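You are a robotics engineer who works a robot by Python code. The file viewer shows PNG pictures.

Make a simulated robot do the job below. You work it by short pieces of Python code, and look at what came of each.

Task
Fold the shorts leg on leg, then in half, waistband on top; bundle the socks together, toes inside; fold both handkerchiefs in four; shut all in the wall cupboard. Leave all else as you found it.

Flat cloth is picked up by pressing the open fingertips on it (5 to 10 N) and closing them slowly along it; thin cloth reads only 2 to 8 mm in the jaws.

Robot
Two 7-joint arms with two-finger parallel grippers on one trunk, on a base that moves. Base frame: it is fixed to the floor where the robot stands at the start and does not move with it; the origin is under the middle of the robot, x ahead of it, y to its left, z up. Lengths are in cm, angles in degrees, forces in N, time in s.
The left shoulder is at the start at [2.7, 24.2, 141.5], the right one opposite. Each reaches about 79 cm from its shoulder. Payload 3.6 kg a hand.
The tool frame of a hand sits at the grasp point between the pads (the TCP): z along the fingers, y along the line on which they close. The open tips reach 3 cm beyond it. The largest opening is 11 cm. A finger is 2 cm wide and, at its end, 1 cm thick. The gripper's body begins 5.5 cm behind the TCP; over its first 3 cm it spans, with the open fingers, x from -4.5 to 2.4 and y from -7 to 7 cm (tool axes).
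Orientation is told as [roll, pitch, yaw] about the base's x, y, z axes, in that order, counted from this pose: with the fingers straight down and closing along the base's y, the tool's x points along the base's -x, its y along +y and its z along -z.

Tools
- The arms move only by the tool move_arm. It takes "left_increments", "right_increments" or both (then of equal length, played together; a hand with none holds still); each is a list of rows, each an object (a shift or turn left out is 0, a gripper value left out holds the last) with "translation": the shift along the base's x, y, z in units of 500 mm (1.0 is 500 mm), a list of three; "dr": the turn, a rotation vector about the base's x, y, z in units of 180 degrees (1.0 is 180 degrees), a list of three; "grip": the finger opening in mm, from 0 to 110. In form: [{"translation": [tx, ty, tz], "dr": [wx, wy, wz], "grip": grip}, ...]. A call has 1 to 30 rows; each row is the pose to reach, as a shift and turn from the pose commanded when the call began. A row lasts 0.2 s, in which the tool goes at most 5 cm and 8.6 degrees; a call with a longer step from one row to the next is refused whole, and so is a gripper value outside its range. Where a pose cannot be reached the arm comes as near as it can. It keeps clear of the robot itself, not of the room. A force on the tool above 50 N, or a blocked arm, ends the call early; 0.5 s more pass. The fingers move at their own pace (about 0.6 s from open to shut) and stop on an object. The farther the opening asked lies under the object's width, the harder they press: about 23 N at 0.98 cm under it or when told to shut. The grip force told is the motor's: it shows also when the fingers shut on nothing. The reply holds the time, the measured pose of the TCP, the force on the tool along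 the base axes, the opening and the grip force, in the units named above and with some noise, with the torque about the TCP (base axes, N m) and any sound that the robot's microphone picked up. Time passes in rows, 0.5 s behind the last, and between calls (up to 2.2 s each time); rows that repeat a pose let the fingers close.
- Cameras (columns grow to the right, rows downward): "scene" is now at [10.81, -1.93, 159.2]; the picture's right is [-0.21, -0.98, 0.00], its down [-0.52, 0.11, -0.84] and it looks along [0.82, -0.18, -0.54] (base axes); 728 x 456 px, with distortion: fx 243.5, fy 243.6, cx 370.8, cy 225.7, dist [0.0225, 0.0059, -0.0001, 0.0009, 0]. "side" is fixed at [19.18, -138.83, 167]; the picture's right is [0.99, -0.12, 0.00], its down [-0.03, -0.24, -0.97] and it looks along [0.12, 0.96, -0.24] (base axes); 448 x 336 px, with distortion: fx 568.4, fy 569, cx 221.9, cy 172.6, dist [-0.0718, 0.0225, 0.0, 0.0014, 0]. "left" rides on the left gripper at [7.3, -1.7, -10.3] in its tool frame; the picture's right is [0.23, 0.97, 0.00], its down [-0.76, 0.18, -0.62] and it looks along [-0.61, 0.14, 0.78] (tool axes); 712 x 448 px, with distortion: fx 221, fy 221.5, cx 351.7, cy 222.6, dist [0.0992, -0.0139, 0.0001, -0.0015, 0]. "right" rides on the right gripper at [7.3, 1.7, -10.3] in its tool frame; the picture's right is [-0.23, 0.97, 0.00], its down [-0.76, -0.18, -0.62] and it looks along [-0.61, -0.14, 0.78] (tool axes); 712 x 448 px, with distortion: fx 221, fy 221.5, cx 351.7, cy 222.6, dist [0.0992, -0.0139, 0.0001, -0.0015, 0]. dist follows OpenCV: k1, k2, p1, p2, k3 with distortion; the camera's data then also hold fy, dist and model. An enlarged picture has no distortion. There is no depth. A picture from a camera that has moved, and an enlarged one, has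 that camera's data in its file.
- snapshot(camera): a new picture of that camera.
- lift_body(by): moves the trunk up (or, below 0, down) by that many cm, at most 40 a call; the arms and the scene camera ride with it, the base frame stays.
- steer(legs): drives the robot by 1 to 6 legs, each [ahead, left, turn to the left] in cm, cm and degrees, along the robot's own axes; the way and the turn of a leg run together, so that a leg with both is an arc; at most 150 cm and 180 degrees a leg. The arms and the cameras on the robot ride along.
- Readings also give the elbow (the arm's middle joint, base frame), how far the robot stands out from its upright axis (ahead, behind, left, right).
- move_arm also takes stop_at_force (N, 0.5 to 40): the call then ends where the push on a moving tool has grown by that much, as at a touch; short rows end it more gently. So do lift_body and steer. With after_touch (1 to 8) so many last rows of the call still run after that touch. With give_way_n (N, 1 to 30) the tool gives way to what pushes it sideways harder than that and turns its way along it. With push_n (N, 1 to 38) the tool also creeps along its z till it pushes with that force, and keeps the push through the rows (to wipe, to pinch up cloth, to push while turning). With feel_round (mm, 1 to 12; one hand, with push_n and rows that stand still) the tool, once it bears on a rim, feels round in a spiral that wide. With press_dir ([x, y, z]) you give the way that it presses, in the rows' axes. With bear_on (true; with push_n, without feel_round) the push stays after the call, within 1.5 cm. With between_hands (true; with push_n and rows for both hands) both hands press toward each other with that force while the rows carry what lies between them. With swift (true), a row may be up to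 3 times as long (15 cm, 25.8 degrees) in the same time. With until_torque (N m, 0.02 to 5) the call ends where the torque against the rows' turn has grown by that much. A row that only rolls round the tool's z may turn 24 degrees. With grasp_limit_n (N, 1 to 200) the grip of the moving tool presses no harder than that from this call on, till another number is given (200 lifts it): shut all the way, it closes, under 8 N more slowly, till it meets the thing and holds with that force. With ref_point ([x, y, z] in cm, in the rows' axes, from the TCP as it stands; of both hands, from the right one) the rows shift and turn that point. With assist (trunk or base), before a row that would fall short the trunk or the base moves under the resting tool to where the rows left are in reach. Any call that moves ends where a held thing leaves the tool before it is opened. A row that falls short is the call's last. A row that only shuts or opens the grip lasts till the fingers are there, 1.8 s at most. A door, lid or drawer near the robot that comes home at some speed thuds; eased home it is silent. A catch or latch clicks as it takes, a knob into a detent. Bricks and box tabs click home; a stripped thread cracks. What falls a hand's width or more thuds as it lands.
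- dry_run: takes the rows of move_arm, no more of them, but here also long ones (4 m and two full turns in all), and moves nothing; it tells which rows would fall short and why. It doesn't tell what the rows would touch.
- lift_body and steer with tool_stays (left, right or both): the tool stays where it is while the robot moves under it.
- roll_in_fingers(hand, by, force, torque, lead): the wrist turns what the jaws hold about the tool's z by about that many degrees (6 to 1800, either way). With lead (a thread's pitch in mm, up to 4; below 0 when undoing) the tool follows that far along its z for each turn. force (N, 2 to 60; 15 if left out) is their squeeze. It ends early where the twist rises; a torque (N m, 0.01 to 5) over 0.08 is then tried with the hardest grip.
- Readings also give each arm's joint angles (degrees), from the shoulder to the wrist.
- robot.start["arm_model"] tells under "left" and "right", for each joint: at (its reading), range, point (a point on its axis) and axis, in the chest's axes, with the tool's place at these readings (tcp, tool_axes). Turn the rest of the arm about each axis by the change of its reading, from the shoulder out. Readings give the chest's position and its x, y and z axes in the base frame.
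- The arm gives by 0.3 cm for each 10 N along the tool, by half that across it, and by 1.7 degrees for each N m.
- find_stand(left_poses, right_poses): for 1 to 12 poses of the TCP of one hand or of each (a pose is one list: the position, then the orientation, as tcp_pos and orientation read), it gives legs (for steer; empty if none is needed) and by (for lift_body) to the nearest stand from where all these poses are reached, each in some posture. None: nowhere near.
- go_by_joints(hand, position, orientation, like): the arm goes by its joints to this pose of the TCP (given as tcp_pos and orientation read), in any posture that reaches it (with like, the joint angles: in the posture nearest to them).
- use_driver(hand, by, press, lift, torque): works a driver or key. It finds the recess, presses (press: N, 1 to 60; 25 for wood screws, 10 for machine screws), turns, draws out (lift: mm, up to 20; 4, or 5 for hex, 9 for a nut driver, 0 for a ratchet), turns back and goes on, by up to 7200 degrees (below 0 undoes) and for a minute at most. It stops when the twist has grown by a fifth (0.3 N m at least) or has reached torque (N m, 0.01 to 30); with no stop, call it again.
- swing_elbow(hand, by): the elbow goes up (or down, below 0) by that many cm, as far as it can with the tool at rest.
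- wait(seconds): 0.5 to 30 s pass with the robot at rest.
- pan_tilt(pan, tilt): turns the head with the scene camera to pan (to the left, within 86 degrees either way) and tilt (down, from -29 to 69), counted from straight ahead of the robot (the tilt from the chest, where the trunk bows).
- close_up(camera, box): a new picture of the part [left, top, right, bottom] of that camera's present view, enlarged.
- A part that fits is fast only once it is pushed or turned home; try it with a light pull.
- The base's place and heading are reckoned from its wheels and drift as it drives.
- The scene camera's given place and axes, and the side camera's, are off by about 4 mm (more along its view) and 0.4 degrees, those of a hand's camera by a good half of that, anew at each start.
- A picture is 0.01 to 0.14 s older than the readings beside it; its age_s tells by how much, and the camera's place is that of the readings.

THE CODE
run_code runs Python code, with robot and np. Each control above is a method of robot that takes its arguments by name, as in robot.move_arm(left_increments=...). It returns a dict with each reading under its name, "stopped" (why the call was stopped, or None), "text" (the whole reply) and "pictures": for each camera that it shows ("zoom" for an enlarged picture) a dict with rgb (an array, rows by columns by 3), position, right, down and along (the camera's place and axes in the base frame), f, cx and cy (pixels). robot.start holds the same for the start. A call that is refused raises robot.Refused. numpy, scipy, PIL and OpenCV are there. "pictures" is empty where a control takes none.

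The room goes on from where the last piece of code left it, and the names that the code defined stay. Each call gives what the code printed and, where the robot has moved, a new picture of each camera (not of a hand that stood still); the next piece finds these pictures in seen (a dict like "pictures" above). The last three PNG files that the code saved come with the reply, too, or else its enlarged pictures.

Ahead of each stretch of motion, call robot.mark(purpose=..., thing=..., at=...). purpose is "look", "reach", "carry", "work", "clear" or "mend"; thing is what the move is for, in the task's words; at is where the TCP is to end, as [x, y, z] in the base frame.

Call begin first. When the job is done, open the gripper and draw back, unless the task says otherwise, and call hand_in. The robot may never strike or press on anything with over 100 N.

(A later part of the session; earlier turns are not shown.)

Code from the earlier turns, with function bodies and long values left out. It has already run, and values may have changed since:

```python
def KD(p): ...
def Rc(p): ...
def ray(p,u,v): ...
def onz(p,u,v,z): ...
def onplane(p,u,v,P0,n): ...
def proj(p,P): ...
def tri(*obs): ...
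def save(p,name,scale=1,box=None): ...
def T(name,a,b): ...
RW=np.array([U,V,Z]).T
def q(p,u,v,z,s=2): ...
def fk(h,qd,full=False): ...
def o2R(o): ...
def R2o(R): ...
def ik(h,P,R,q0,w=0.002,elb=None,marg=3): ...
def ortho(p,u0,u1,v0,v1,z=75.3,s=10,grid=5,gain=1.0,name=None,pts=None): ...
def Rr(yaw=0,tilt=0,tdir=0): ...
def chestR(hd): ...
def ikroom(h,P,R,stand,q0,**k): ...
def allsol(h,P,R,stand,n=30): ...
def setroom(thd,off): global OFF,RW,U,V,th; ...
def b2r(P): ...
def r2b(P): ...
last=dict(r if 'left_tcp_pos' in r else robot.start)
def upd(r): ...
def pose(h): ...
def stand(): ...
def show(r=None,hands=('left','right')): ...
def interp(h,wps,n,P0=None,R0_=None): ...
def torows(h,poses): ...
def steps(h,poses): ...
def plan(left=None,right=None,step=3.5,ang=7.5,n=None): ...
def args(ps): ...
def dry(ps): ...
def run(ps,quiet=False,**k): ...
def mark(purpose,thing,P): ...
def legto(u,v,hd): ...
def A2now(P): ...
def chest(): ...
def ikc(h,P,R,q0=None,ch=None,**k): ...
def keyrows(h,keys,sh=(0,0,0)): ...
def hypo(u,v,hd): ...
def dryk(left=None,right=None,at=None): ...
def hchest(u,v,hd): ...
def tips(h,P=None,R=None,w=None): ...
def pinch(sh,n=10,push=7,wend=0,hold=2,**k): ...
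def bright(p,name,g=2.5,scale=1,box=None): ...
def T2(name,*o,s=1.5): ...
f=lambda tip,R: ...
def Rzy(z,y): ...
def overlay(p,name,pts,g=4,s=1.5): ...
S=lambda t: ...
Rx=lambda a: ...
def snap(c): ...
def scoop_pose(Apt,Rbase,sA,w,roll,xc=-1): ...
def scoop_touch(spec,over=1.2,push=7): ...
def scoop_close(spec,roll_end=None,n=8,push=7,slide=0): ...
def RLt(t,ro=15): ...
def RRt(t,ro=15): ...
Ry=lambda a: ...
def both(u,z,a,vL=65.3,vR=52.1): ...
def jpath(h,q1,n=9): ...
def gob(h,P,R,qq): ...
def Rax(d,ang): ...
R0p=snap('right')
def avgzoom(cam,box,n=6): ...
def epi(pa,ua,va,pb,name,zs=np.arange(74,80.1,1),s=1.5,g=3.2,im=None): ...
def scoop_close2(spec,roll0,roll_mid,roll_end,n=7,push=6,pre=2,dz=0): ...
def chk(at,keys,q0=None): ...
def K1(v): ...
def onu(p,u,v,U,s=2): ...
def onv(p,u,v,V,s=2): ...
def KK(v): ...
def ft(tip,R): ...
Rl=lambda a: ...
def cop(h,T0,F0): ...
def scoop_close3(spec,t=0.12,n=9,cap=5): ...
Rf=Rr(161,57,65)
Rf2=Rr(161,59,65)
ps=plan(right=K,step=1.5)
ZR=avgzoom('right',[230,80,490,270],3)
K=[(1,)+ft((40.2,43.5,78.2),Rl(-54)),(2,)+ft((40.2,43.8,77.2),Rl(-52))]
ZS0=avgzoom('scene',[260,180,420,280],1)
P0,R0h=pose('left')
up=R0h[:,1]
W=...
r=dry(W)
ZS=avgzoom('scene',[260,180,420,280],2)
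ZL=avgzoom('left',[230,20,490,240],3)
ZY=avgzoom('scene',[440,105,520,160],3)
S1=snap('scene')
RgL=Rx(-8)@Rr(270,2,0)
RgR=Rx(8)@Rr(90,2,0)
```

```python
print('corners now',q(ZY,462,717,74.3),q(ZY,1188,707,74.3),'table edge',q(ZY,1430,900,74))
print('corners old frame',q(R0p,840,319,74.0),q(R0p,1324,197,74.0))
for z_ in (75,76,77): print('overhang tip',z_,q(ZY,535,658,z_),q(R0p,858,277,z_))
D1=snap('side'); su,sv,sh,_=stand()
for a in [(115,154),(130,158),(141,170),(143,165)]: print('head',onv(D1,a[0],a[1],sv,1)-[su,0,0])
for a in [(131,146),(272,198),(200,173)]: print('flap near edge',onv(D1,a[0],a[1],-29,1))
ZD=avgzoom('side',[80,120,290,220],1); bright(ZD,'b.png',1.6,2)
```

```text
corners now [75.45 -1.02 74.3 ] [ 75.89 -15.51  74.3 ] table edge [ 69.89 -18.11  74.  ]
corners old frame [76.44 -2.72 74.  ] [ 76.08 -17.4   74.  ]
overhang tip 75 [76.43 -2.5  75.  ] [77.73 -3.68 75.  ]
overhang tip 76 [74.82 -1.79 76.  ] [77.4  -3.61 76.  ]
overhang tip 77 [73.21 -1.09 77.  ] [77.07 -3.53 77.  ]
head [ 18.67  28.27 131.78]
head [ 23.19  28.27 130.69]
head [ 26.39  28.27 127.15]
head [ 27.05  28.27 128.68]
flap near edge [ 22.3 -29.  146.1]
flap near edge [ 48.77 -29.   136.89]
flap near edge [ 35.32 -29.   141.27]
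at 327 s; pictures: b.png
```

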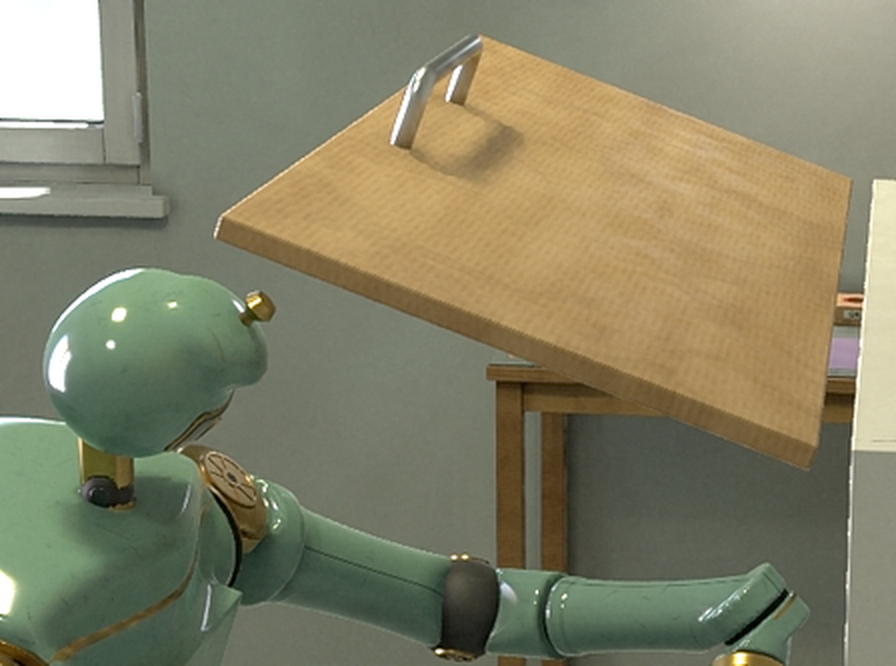

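```python
at=(9,-8,0.4); su,sv,sh,_=stand(); dd=np.array([su-at[0],sv-at[1],0])
RhL=Rx(-8)@Rr(270,30,0); RhR=Rx(8)@Rr(90,30,0)
PhL=np.array([71.5,-1.2,84]); PhR=np.array([71.5,-14.9,84])
mark('reach','yellow handkerchief',PhL)
ps=plan(left=[(.45,(42,46,86),Rx(-32)@Rr(215,12,0),34),(1,PhL+dd,RhL,34)],right=[(.45,(45.5,29,86),Rr(128,42,38),20),(1,PhR+dd,RhR,34)],step=3.5)
for h in ps:
    qq=None
    for P,R,g in ps[h][1::3]+ps[h][-1:]:
        qq,e,pts=ikc(h,P,R,qq); print(h,np.round(P),np.round(qq),round(float(e),2),'elb',np.round(pts[3]),'wr',np.round(pts[5]))
r=dry(ps)
if 'every row' in r['text']:
    run(ps)
    if max(b2r(last['left_elbow'])[2],b2r(last['right_elbow'])[2])<101:
        r=upd(robot.steer(legs=[legto(*at)])); show(r)
ZS=avgzoom('scene',[300,130,460,230],2); bright(ZS,'a.png',3.0,2)
ZL=avgzoom('left',[250,60,550,260],3); bright(ZL,'b.png',3,2)
ZR=avgzoom('right',[160,60,460,260],3); bright(ZR,'c.png',3,2)
```

```text
left [41. 50. 84.] [  66.   47.  -41.   89.  131.  -92. -117.] 0.0 elb [13. 75. 91.] wr [39. 64. 96.]
left [41. 48. 85.] [ 71.  47. -47.  96. 119. -89. -93.] 0.0 elb [14. 74. 93.] wr [ 38.  60. 100.]
left [42. 45. 86.] [ 77.  44. -53. 100. 107. -90. -64.] 0.0 elb [16. 73. 94.] wr [ 37.  55. 102.]
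left [43. 42. 86.] [ 79.  38. -57. 105.  91. -92. -32.] 0.0 elb [18. 70. 93.] wr [ 36.  48. 102.]
left [44. 37. 85.] [  81.   28.  -63.  102.   81. -101.   -3.] 0.0 elb [21. 65. 93.] wr [ 35.  41. 101.]
left [45. 35. 84.] [  83.   22.  -66.   98.   78. -106.   11.] 0.0 elb [22. 62. 93.] wr [ 35.  37. 100.]
right [45. 39. 85.] [ 93.  15. -86.  85.  73. -43. -65.] 0.0 elb [25. -1. 97.] wr [38. 26. 96.]
right [45. 33. 86.] [ 96.  22. -86.  94.  71. -56. -44.] 0.0 elb [25. -4. 99.] wr [36. 22. 98.]
right [45. 28. 86.] [ 99.  25. -87.  98.  74. -69. -24.] 0.0 elb [ 24.  -6. 100.] wr [ 35.  21. 100.]
right [45. 24. 86.] [100.  28. -88. 101.  77. -77.  -7.] 0.0 elb [ 24.  -7. 101.] wr [ 35.  19. 101.]
right [45. 22. 85.] [102.  29. -90. 101.  80. -83.   7.] 0.0 elb [ 24.  -8. 102.] wr [ 35.  19. 101.]
right [45. 21. 84.] [102.  28. -91. 100.  82. -86.  15.] 0.0 elb [ 24.  -7. 102.] wr [ 35.  19. 100.]
DRY 16 every row is in reach
  > left joints allow a turn about the tool's z of: [180.0, -200.0]
  > right joints allow a turn about the tool's z of: [160.0, -180.0]
left P [44.74 34.96 83.97] z [ 0.5  -0.12 -0.86] y [0.86 0.07 0.5 ] w 3.43 gf 0.0 F [0.46 0.21 0.1 ] 
   q [87.4, 23.8, -72.2, 98.8, 78.9, -101.1, 12.1] elb [22.81 63.04 95.31]
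right P [44.88 21.39 83.99] z [ 0.5   0.12 -0.86] y [-0.87  0.06 -0.5 ] w 3.29 gf 0.1 F [0.47 0.63 0.4 ] 
   q [101.2, 28.0, -89.8, 99.9, 82.3, -86.9, 14.2] elb [ 23.81  -7.41 101.5 ]
stand [-17.7   28.27   0.4  105.03] t 330.6
at 331 s; pictures: scene, right, left, side, a.png, b.png, c.png
```

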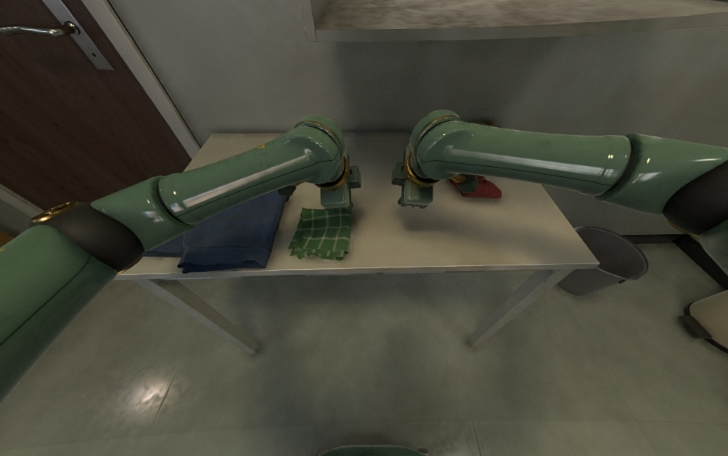

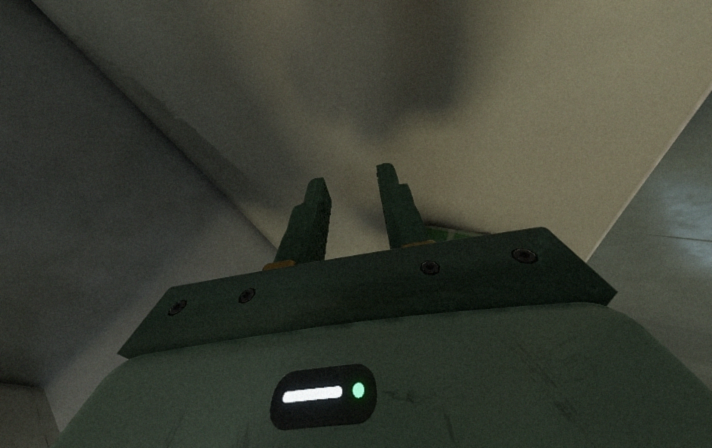

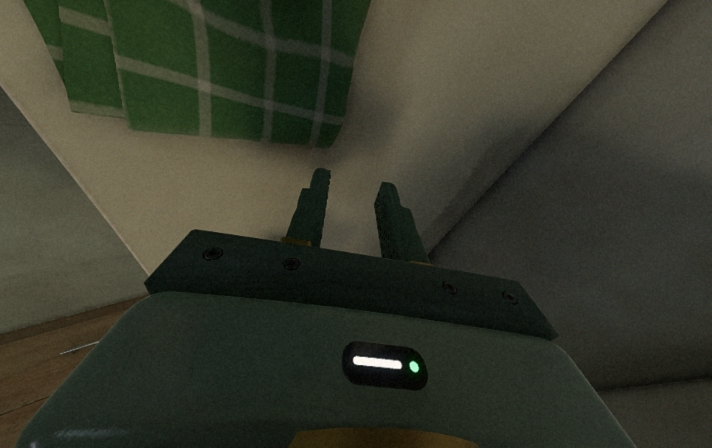

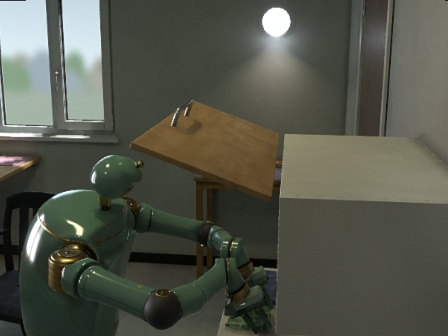

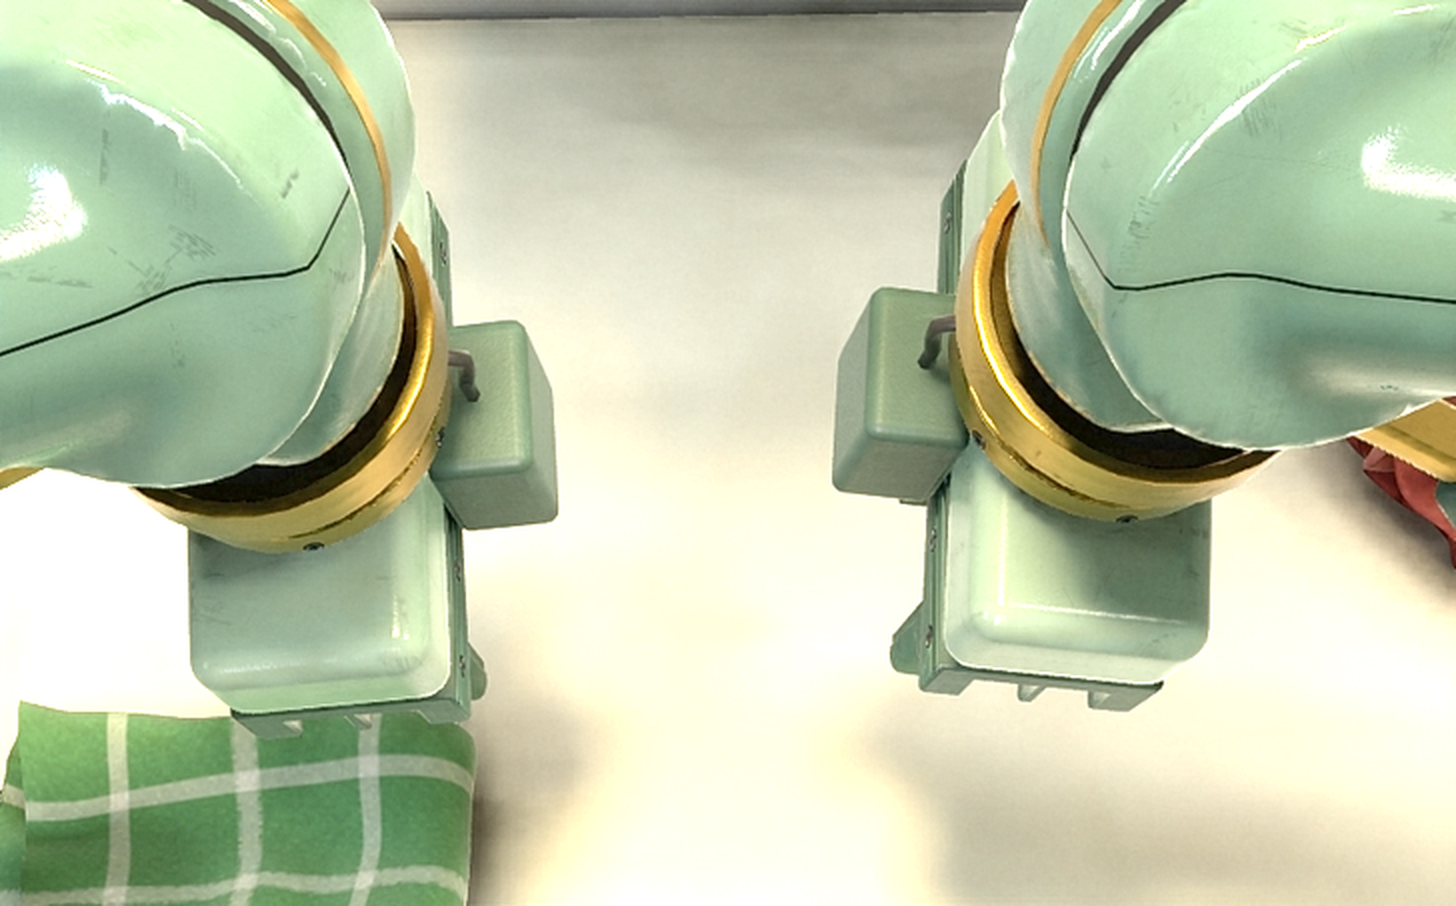

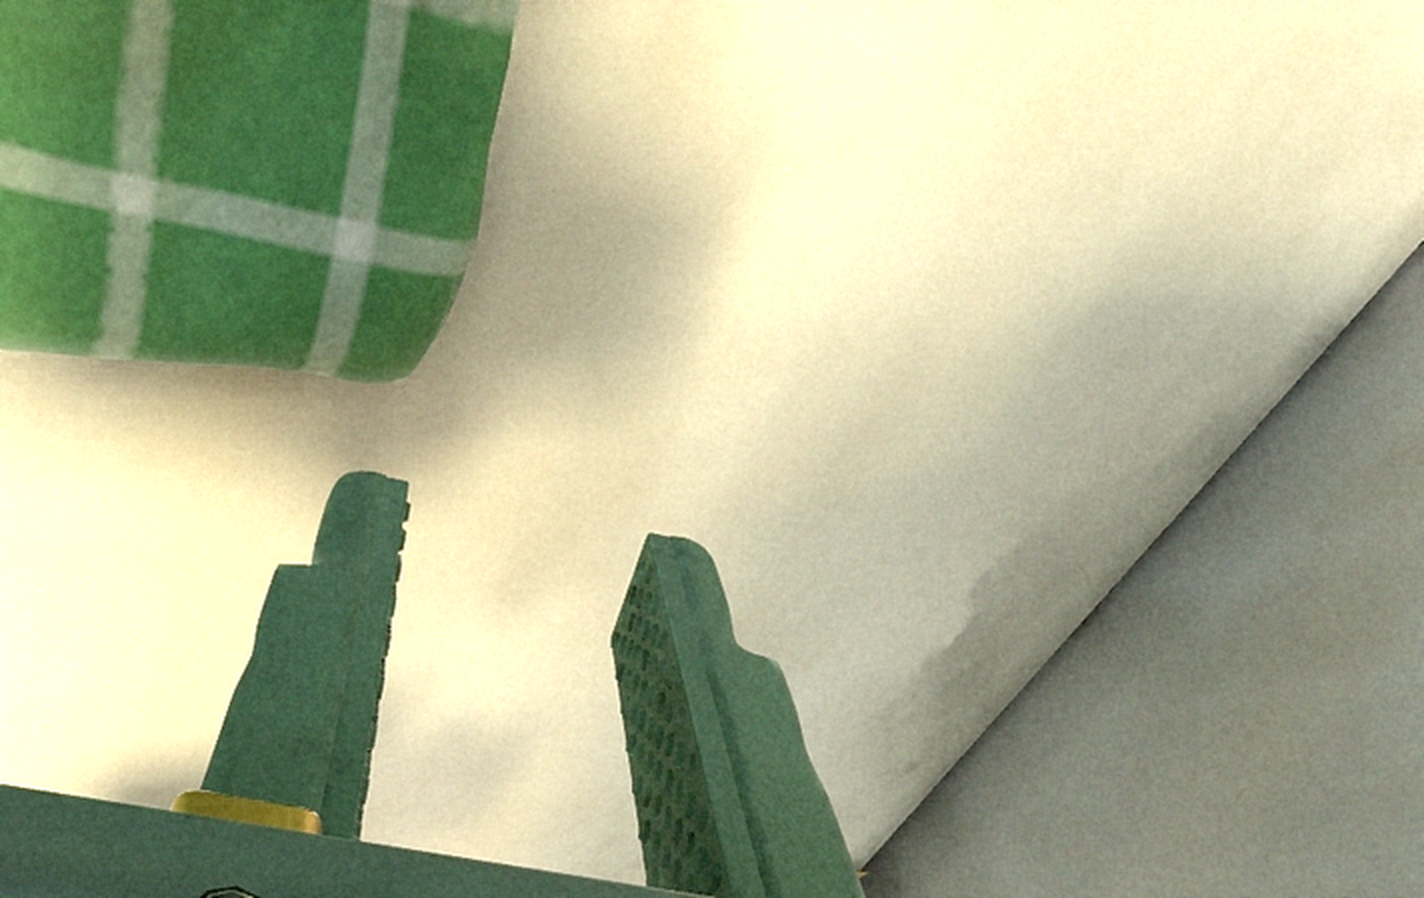

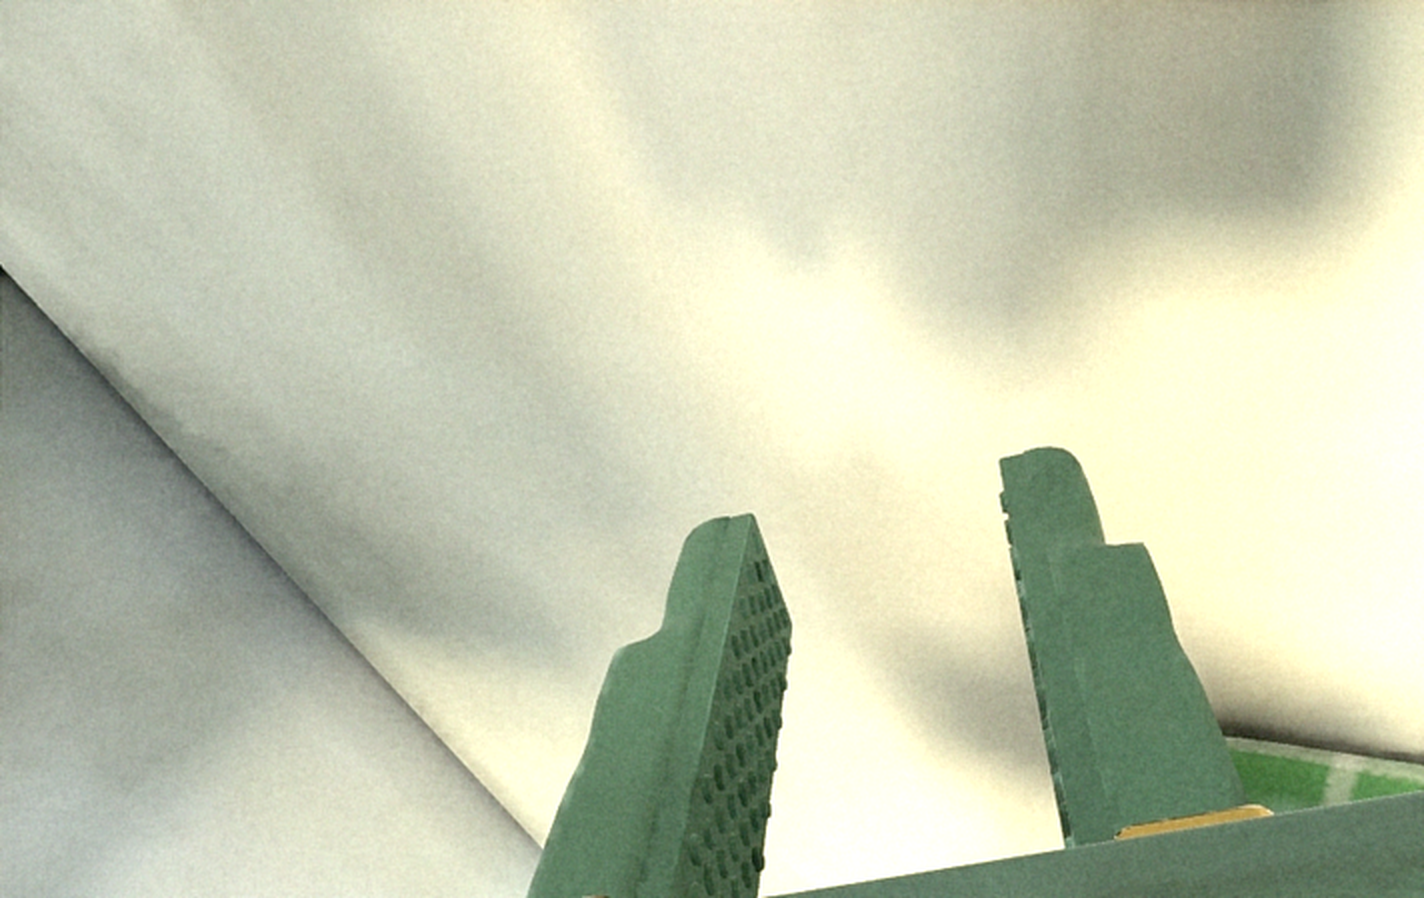

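```python
l1=legto(6.5,20,0.4)
a=np.radians(.4); d2=np.array([9-6.5,-8-20]); l2=[float(d2[0]*np.cos(a)+d2[1]*np.sin(a)),float(-d2[0]*np.sin(a)+d2[1]*np.cos(a)),0]
r=upd(robot.steer(legs=[l1,l2])); show(r)
ZS=avgzoom('scene',[300,130,460,230],2); bright(ZS,'a.png',3.0,2)
ZL=avgzoom('left',[280,60,580,260],4); bright(ZL,'b.png',3.5,2)
ZR=avgzoom('right',[130,60,430,260],4); bright(ZR,'c.png',3.5,2)
```

```text
left P [71.51 -1.28 84.02] z [ 0.5  -0.12 -0.86] y [0.86 0.07 0.5 ] w 3.43 gf 0.0 F [ 0.58 -0.27 -0.2 ] 
   q [87.4, 23.8, -72.2, 98.8, 78.9, -101.1, 12.0] elb [49.4  26.76 95.29]
right P [ 71.7  -14.87  84.03] z [ 0.5   0.13 -0.86] y [-0.87  0.06 -0.5 ] w 3.29 gf 0.1 F [0.24 0.26 0.  ] 
   q [101.2, 28.1, -89.8, 100.0, 82.3, -86.8, 14.1] elb [ 50.91 -43.76 101.5 ]
stand [  9.13  -8.22   0.7  105.04] t 336.7
at 337 s; pictures: scene, right, left, side, a.png, b.png, c.png
```

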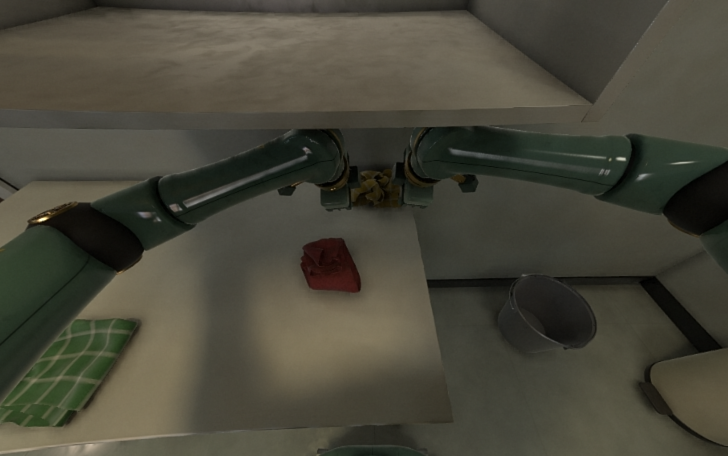

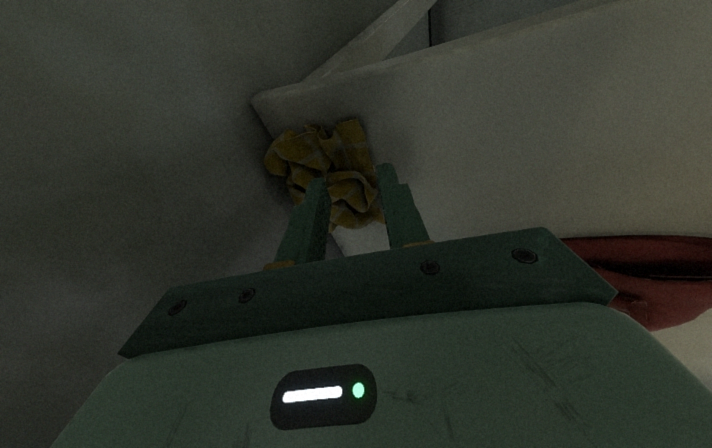

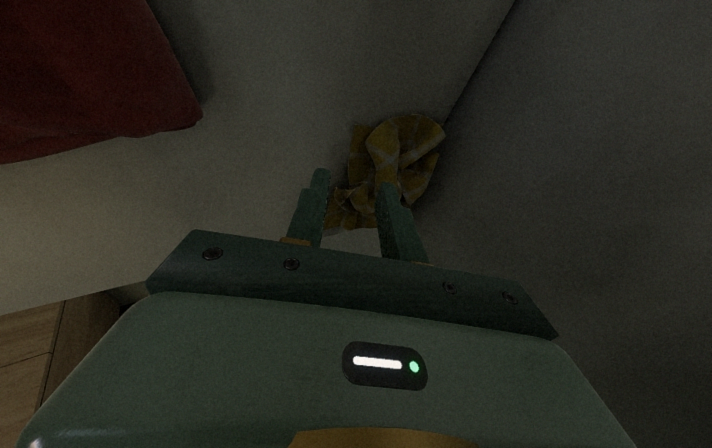

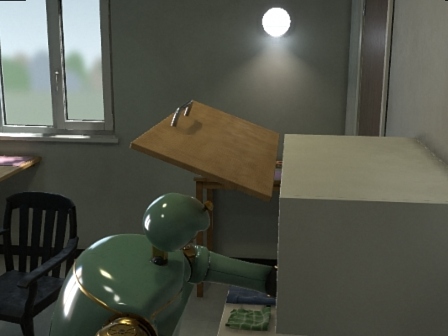

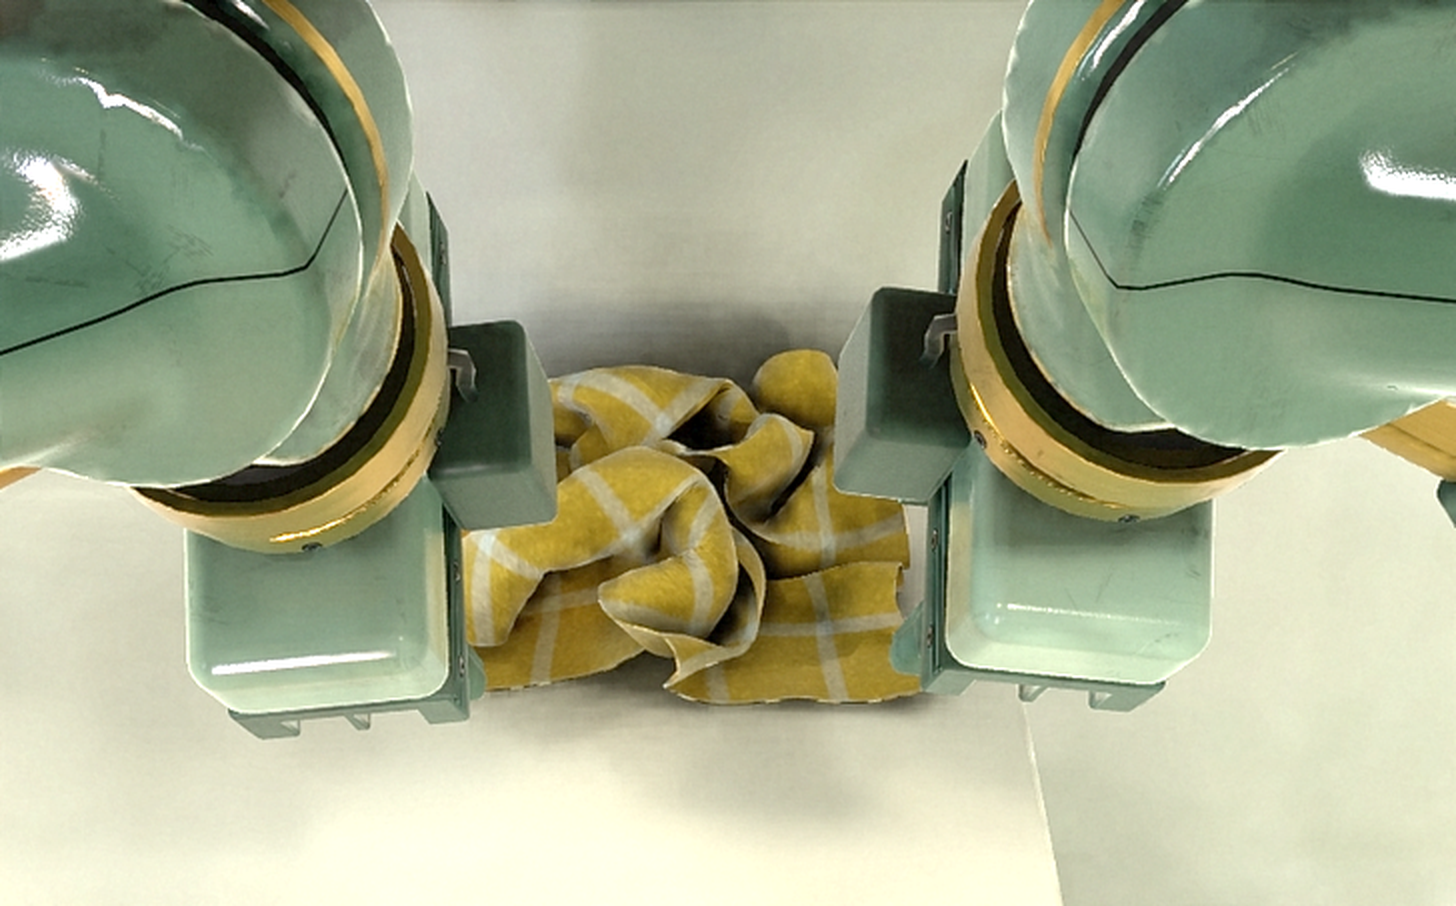

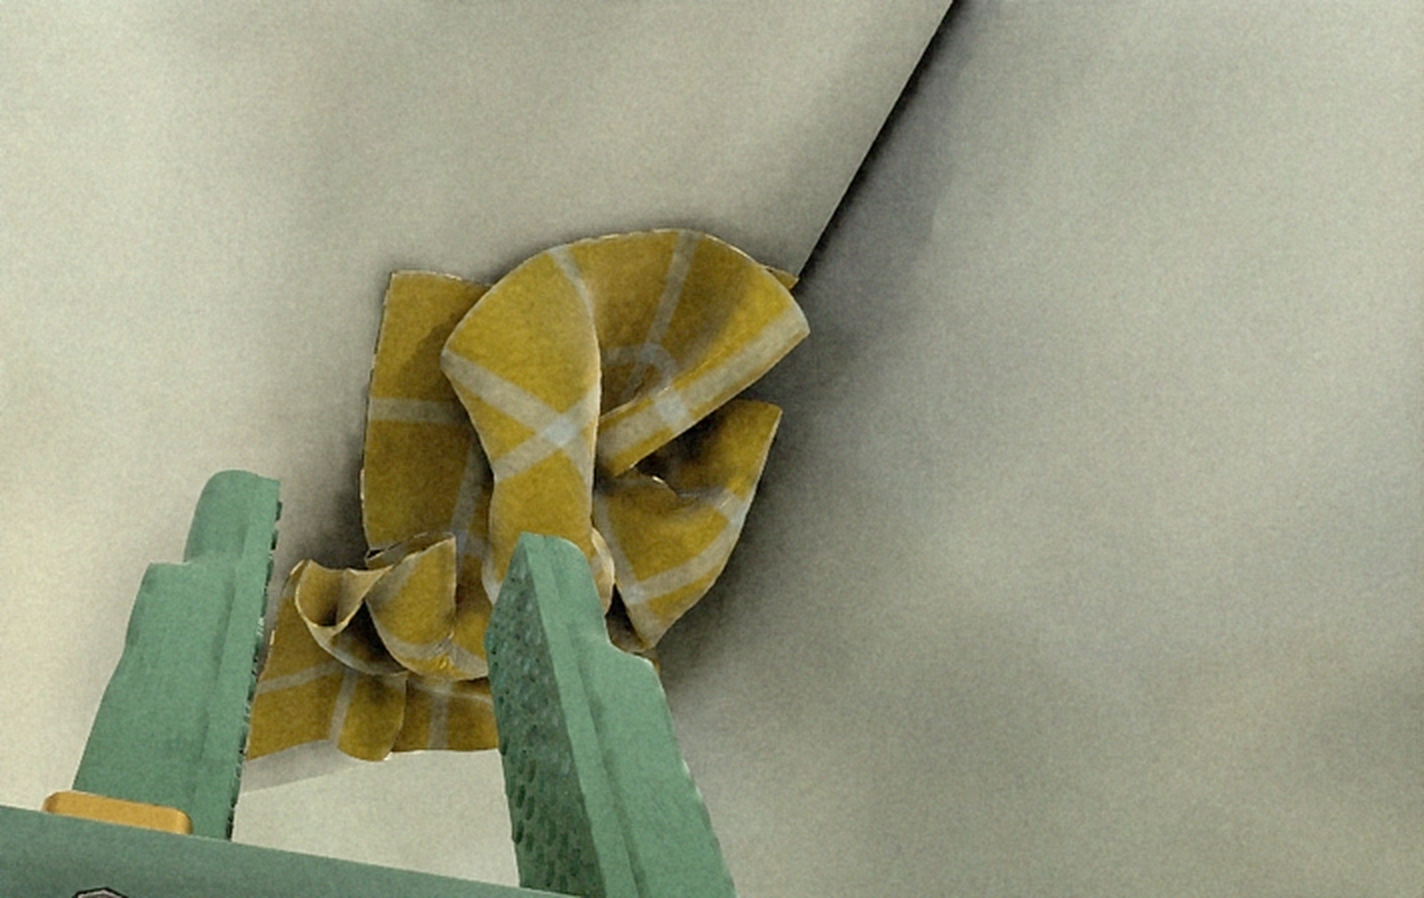

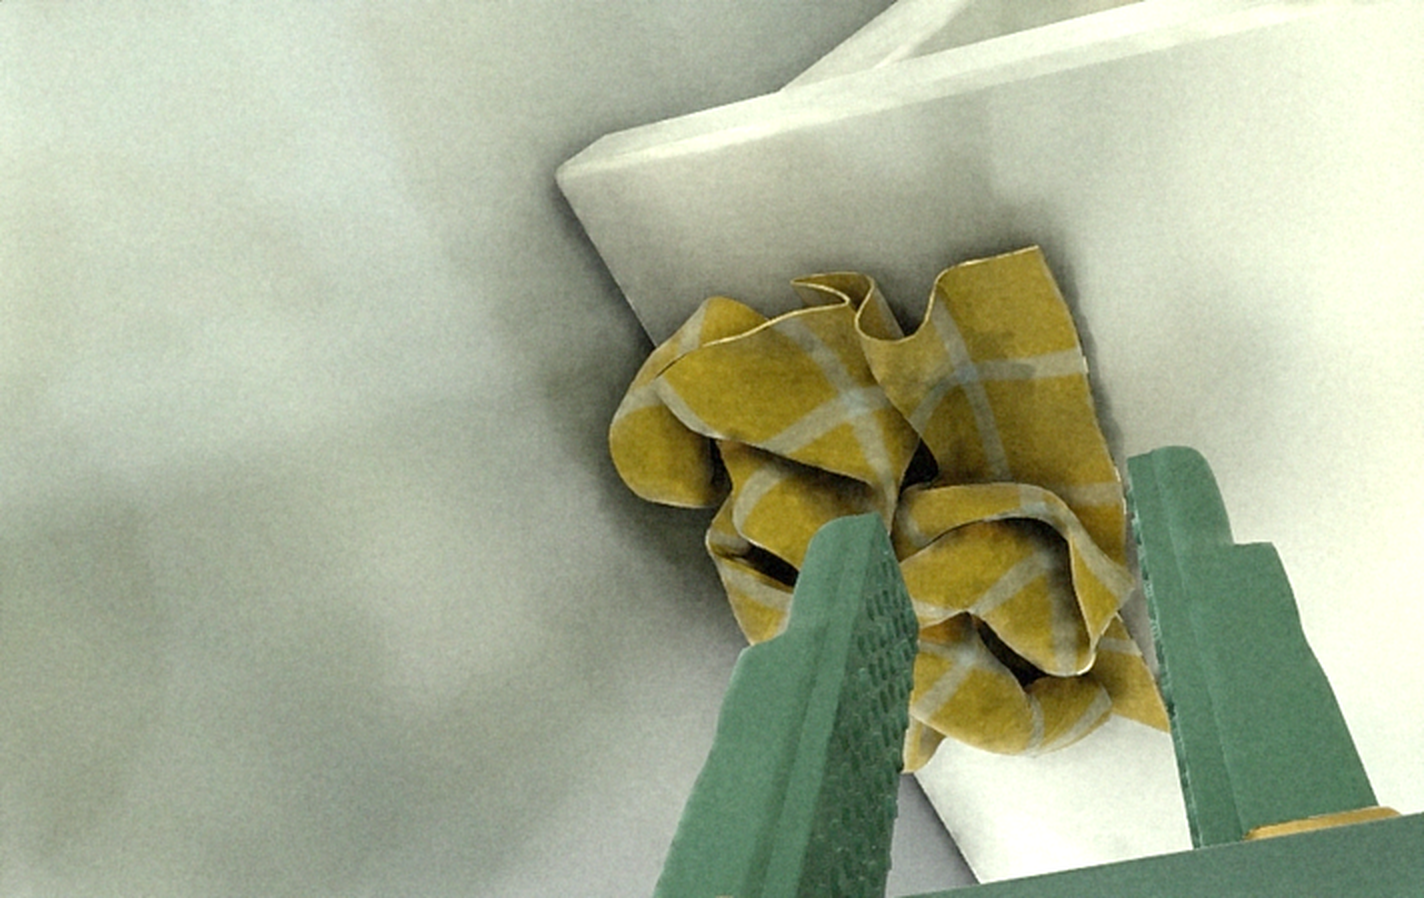

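```python
T2('L corner',(ZL,391,272),(ZR,1172,732),s=2)
T2('L s1 edge',(ZL,369,408),(ZS,540,683),s=2); T2('L s1 edge R',(ZL,369,408),(ZR,1137,648),s=2)
T2('overhang tip',(ZL,443,355),(ZR,1112,705),s=2); T2('overhang tip S',(ZL,443,355),(ZS,497,645),s=2)
T2('overhang X',(ZL,565,433),(ZS,487,547),s=2); T2('overhang notch',(ZL,497,470),(ZS,548,572),s=2)
print('L corner',q(ZL,391,272,74.3),q(ZL,369,408,74.3),q(ZL,487,283,74.3))
T2('R corner',(ZR,1038,246),(ZL,247,760),s=2)
T2('R s edge',(ZR,1087,360),(ZS,838,702),s=2); T2('R s2 edge',(ZR,1120,490),(ZS,718,702),s=2); T2('R X',(ZR,965,372),(ZS,825,628),s=2)
print('R corner',q(ZR,1038,246,74.1),q(ZR,1087,360,74.2),q(ZR,1120,490,74.2),q(ZR,945,270,74.1),q(ZR,935,305,74.5))
```

```text
L corner [76.84 -0.95 73.73] [0.39, 0.39]
L s1 edge [77.78 -4.23 73.27] [0.35, 0.35]
L s1 edge R [77.39 -4.1  73.6 ] [0.46, 0.46]
overhang tip [78.26 -2.33 74.32] [0.47, 0.47]
overhang tip S [79.29 -2.87 73.31] [0.33, 0.33]
overhang X [80.17 -2.64 76.63] [0.51, 0.51]
overhang notch [80.05 -4.4  75.58] [0.35, 0.35]
L corner [76.91 -0.77 74.3 ] [77.43 -3.8  74.3 ] [79.32 -0.84 74.3 ]
R corner [ 76.73 -15.45  74.16] [0.47, 0.47]
R s edge [ 76.21 -12.82  73.58] [0.08, 0.08]
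R s2 edge [76.34 -9.38 73.4 ] [0.08, 0.08]
R X [ 79.4  -12.56  73.51] [0.03, 0.03]
R corner [ 76.21 -15.56  74.1 ] [ 75.73 -13.25  74.2 ] [ 75.74 -10.07  74.2 ] [ 78.5  -15.22  74.1 ] [ 78.72 -14.7   74.5 ]
at 337 s; pictures: none, as the robot has not moved
```

```python
RbL=Rx(-3)@Rr(275,0,0); RbR=Rx(3)@Rr(95,0,0)
specY={'left':((77.35,-2.05,74.35),RbL,+1,3.2,1,0),'right':((78.3,-14.3,73.85),RbR,-1,3.2,1,0)}
PL,RL=scoop_pose(*specY['left']); PR,RR_=scoop_pose(*specY['right']); print(PL,PR)
mark('reach','yellow handkerchief',PL)
ps=plan(left=[(.6,PL+[-.8,0,4],Rx(-5)@Rr(273,10,0),32),(1,PL+[0,0,1.0],RL,32)],right=[(.6,PR+[-.8,0,4.4],Rx(5)@Rr(93,10,0),32),(1,PR+[0,0,1.0],RR_,32)],step=2)
for h in ps:
    qq=None
    for P,R,g in ps[h]:
        qq,e,pts=ikc(h,P,R,qq); print(h,np.round(P),round(float(e),2),'elb',np.round(pts[3]),'wr',np.round(pts[5]))
r=dry(ps)
if 'every row' in r['text']:
    run(ps)
    TF={h:(np.array(last[h+'_torque'])@RW,np.array(last[h+'_ft_force'])@RW) for h in ('left','right')}
    upd(robot.move_arm(**args(plan(left=[(1,PL+[0,0,-.3],RL)],right=[(1,PR+[0,0,-.3],RR_)],n=3)),stop_at_force=2.5)); show()
    print(np.array(tips('left'))[[0,2,4,6]],np.array(tips('right'))[[0,2,4,6]])
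ZS=avgzoom('scene',[330,160,430,225],3); bright(ZS,'a.png',3.5,2)
ZL=avgzoom('left',[270,110,470,250],4); bright(ZL,'b.png',4.5,1.5)
ZR=avgzoom('right',[240,110,440,250],4); bright(ZR,'c.png',4.5,1.5)
```

```text
[75.7  -2.04 77.33] [ 76.65 -14.6   76.81]
left [73. -2. 84.] 0.0 elb [50. 25. 96.] wr [ 64.   1. 101.]
left [74. -2. 83.] 0.0 elb [51. 23. 96.] wr [ 67.   0. 101.]
left [75. -2. 82.] 0.0 elb [51. 21. 97.] wr [ 70.  -0. 100.]
left [75. -2. 81.] 0.0 elb [52. 19. 97.] wr [ 73.  -1. 100.]
left [76. -2. 79.] 0.0 elb [52. 17. 97.] wr [74. -1. 98.]
left [76. -2. 78.] 0.0 elb [52. 16. 97.] wr [75. -1. 97.]
right [ 73. -15.  84.] 0.0 elb [ 51. -43. 101.] wr [ 65. -17. 101.]
right [ 74. -15.  83.] 0.0 elb [ 52. -41. 101.] wr [ 68. -17. 101.]
right [ 75. -15.  82.] 0.0 elb [ 52. -39. 101.] wr [ 71. -16. 100.]
right [ 76. -15.  81.] 0.0 elb [ 53. -36. 100.] wr [ 74. -16.  99.]
right [ 77. -15.  79.] 0.0 elb [ 53. -34. 100.] wr [ 75. -16.  98.]
right [ 77. -15.  78.] 0.0 elb [ 53. -32.  99.] wr [ 76. -16.  97.]
DRY 6 every row is in reach
  > left joints allow a turn about the tool's z of: [160.0, -180.0]
  > right joints allow a turn about the tool's z of: [210.0, -150.0]
left P [75.71 -1.88 78.33] z [ 0.01 -0.06 -1.  ] y [1.   0.09 0.01] w 3.11 gf 0.0 F [-0.15 -0.24  0.1 ] 
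   q [91.7, 3.4, -70.4, 48.0, 103.7, -109.9, -9.0] elb [51.79 15.92 97.09]
right P [ 76.58 -14.45  77.8 ] z [ 0.02  0.05 -1.  ] y [-1.   -0.09 -0.02] w 3.29 gf 0.0 F [-0.19  0.37  0.3 ] 
   q [97.6, 7.0, -86.2, 48.1, 113.4, -99.6, -22.8] elb [ 52.92 -32.46  99.5 ]
stand [  9.13  -8.22   0.7  105.05] t 338.4
left P [75.68 -1.98 77.32] z [ 0.02 -0.05 -1.  ] y [1.   0.09 0.02] w 3.15 gf 0.0 F [0.03 0.32 0.  ] 
   q [90.7, 3.5, -70.7, 48.3, 101.8, -108.1, -9.6] elb [51.61 15.88 96.51]
right P [ 76.76 -14.61  76.74] z [ 0.02  0.05 -1.  ] y [-1.   -0.09 -0.02] w 3.29 gf 0.1 F [ 0.05  0.22 -0.1 ] 
   q [96.6, 6.5, -86.1, 46.6, 112.1, -98.4, -24.3] elb [ 52.85 -32.18  98.9 ]
stand [  9.13  -8.22   0.7  105.05] t 339.8
[[77.4  -3.   74.41]
 [77.23 -1.01 74.3 ]
 [74.26 -3.28 74.35]
 [74.09 -1.29 74.24]] [[ 75.08 -13.61  73.76]
 [ 75.26 -15.6   73.66]
 [ 78.36 -13.31  73.83]
 [ 78.54 -15.3   73.73]]
at 340 s; pictures: scene, right, left, side, a.png, b.png, c.png
```

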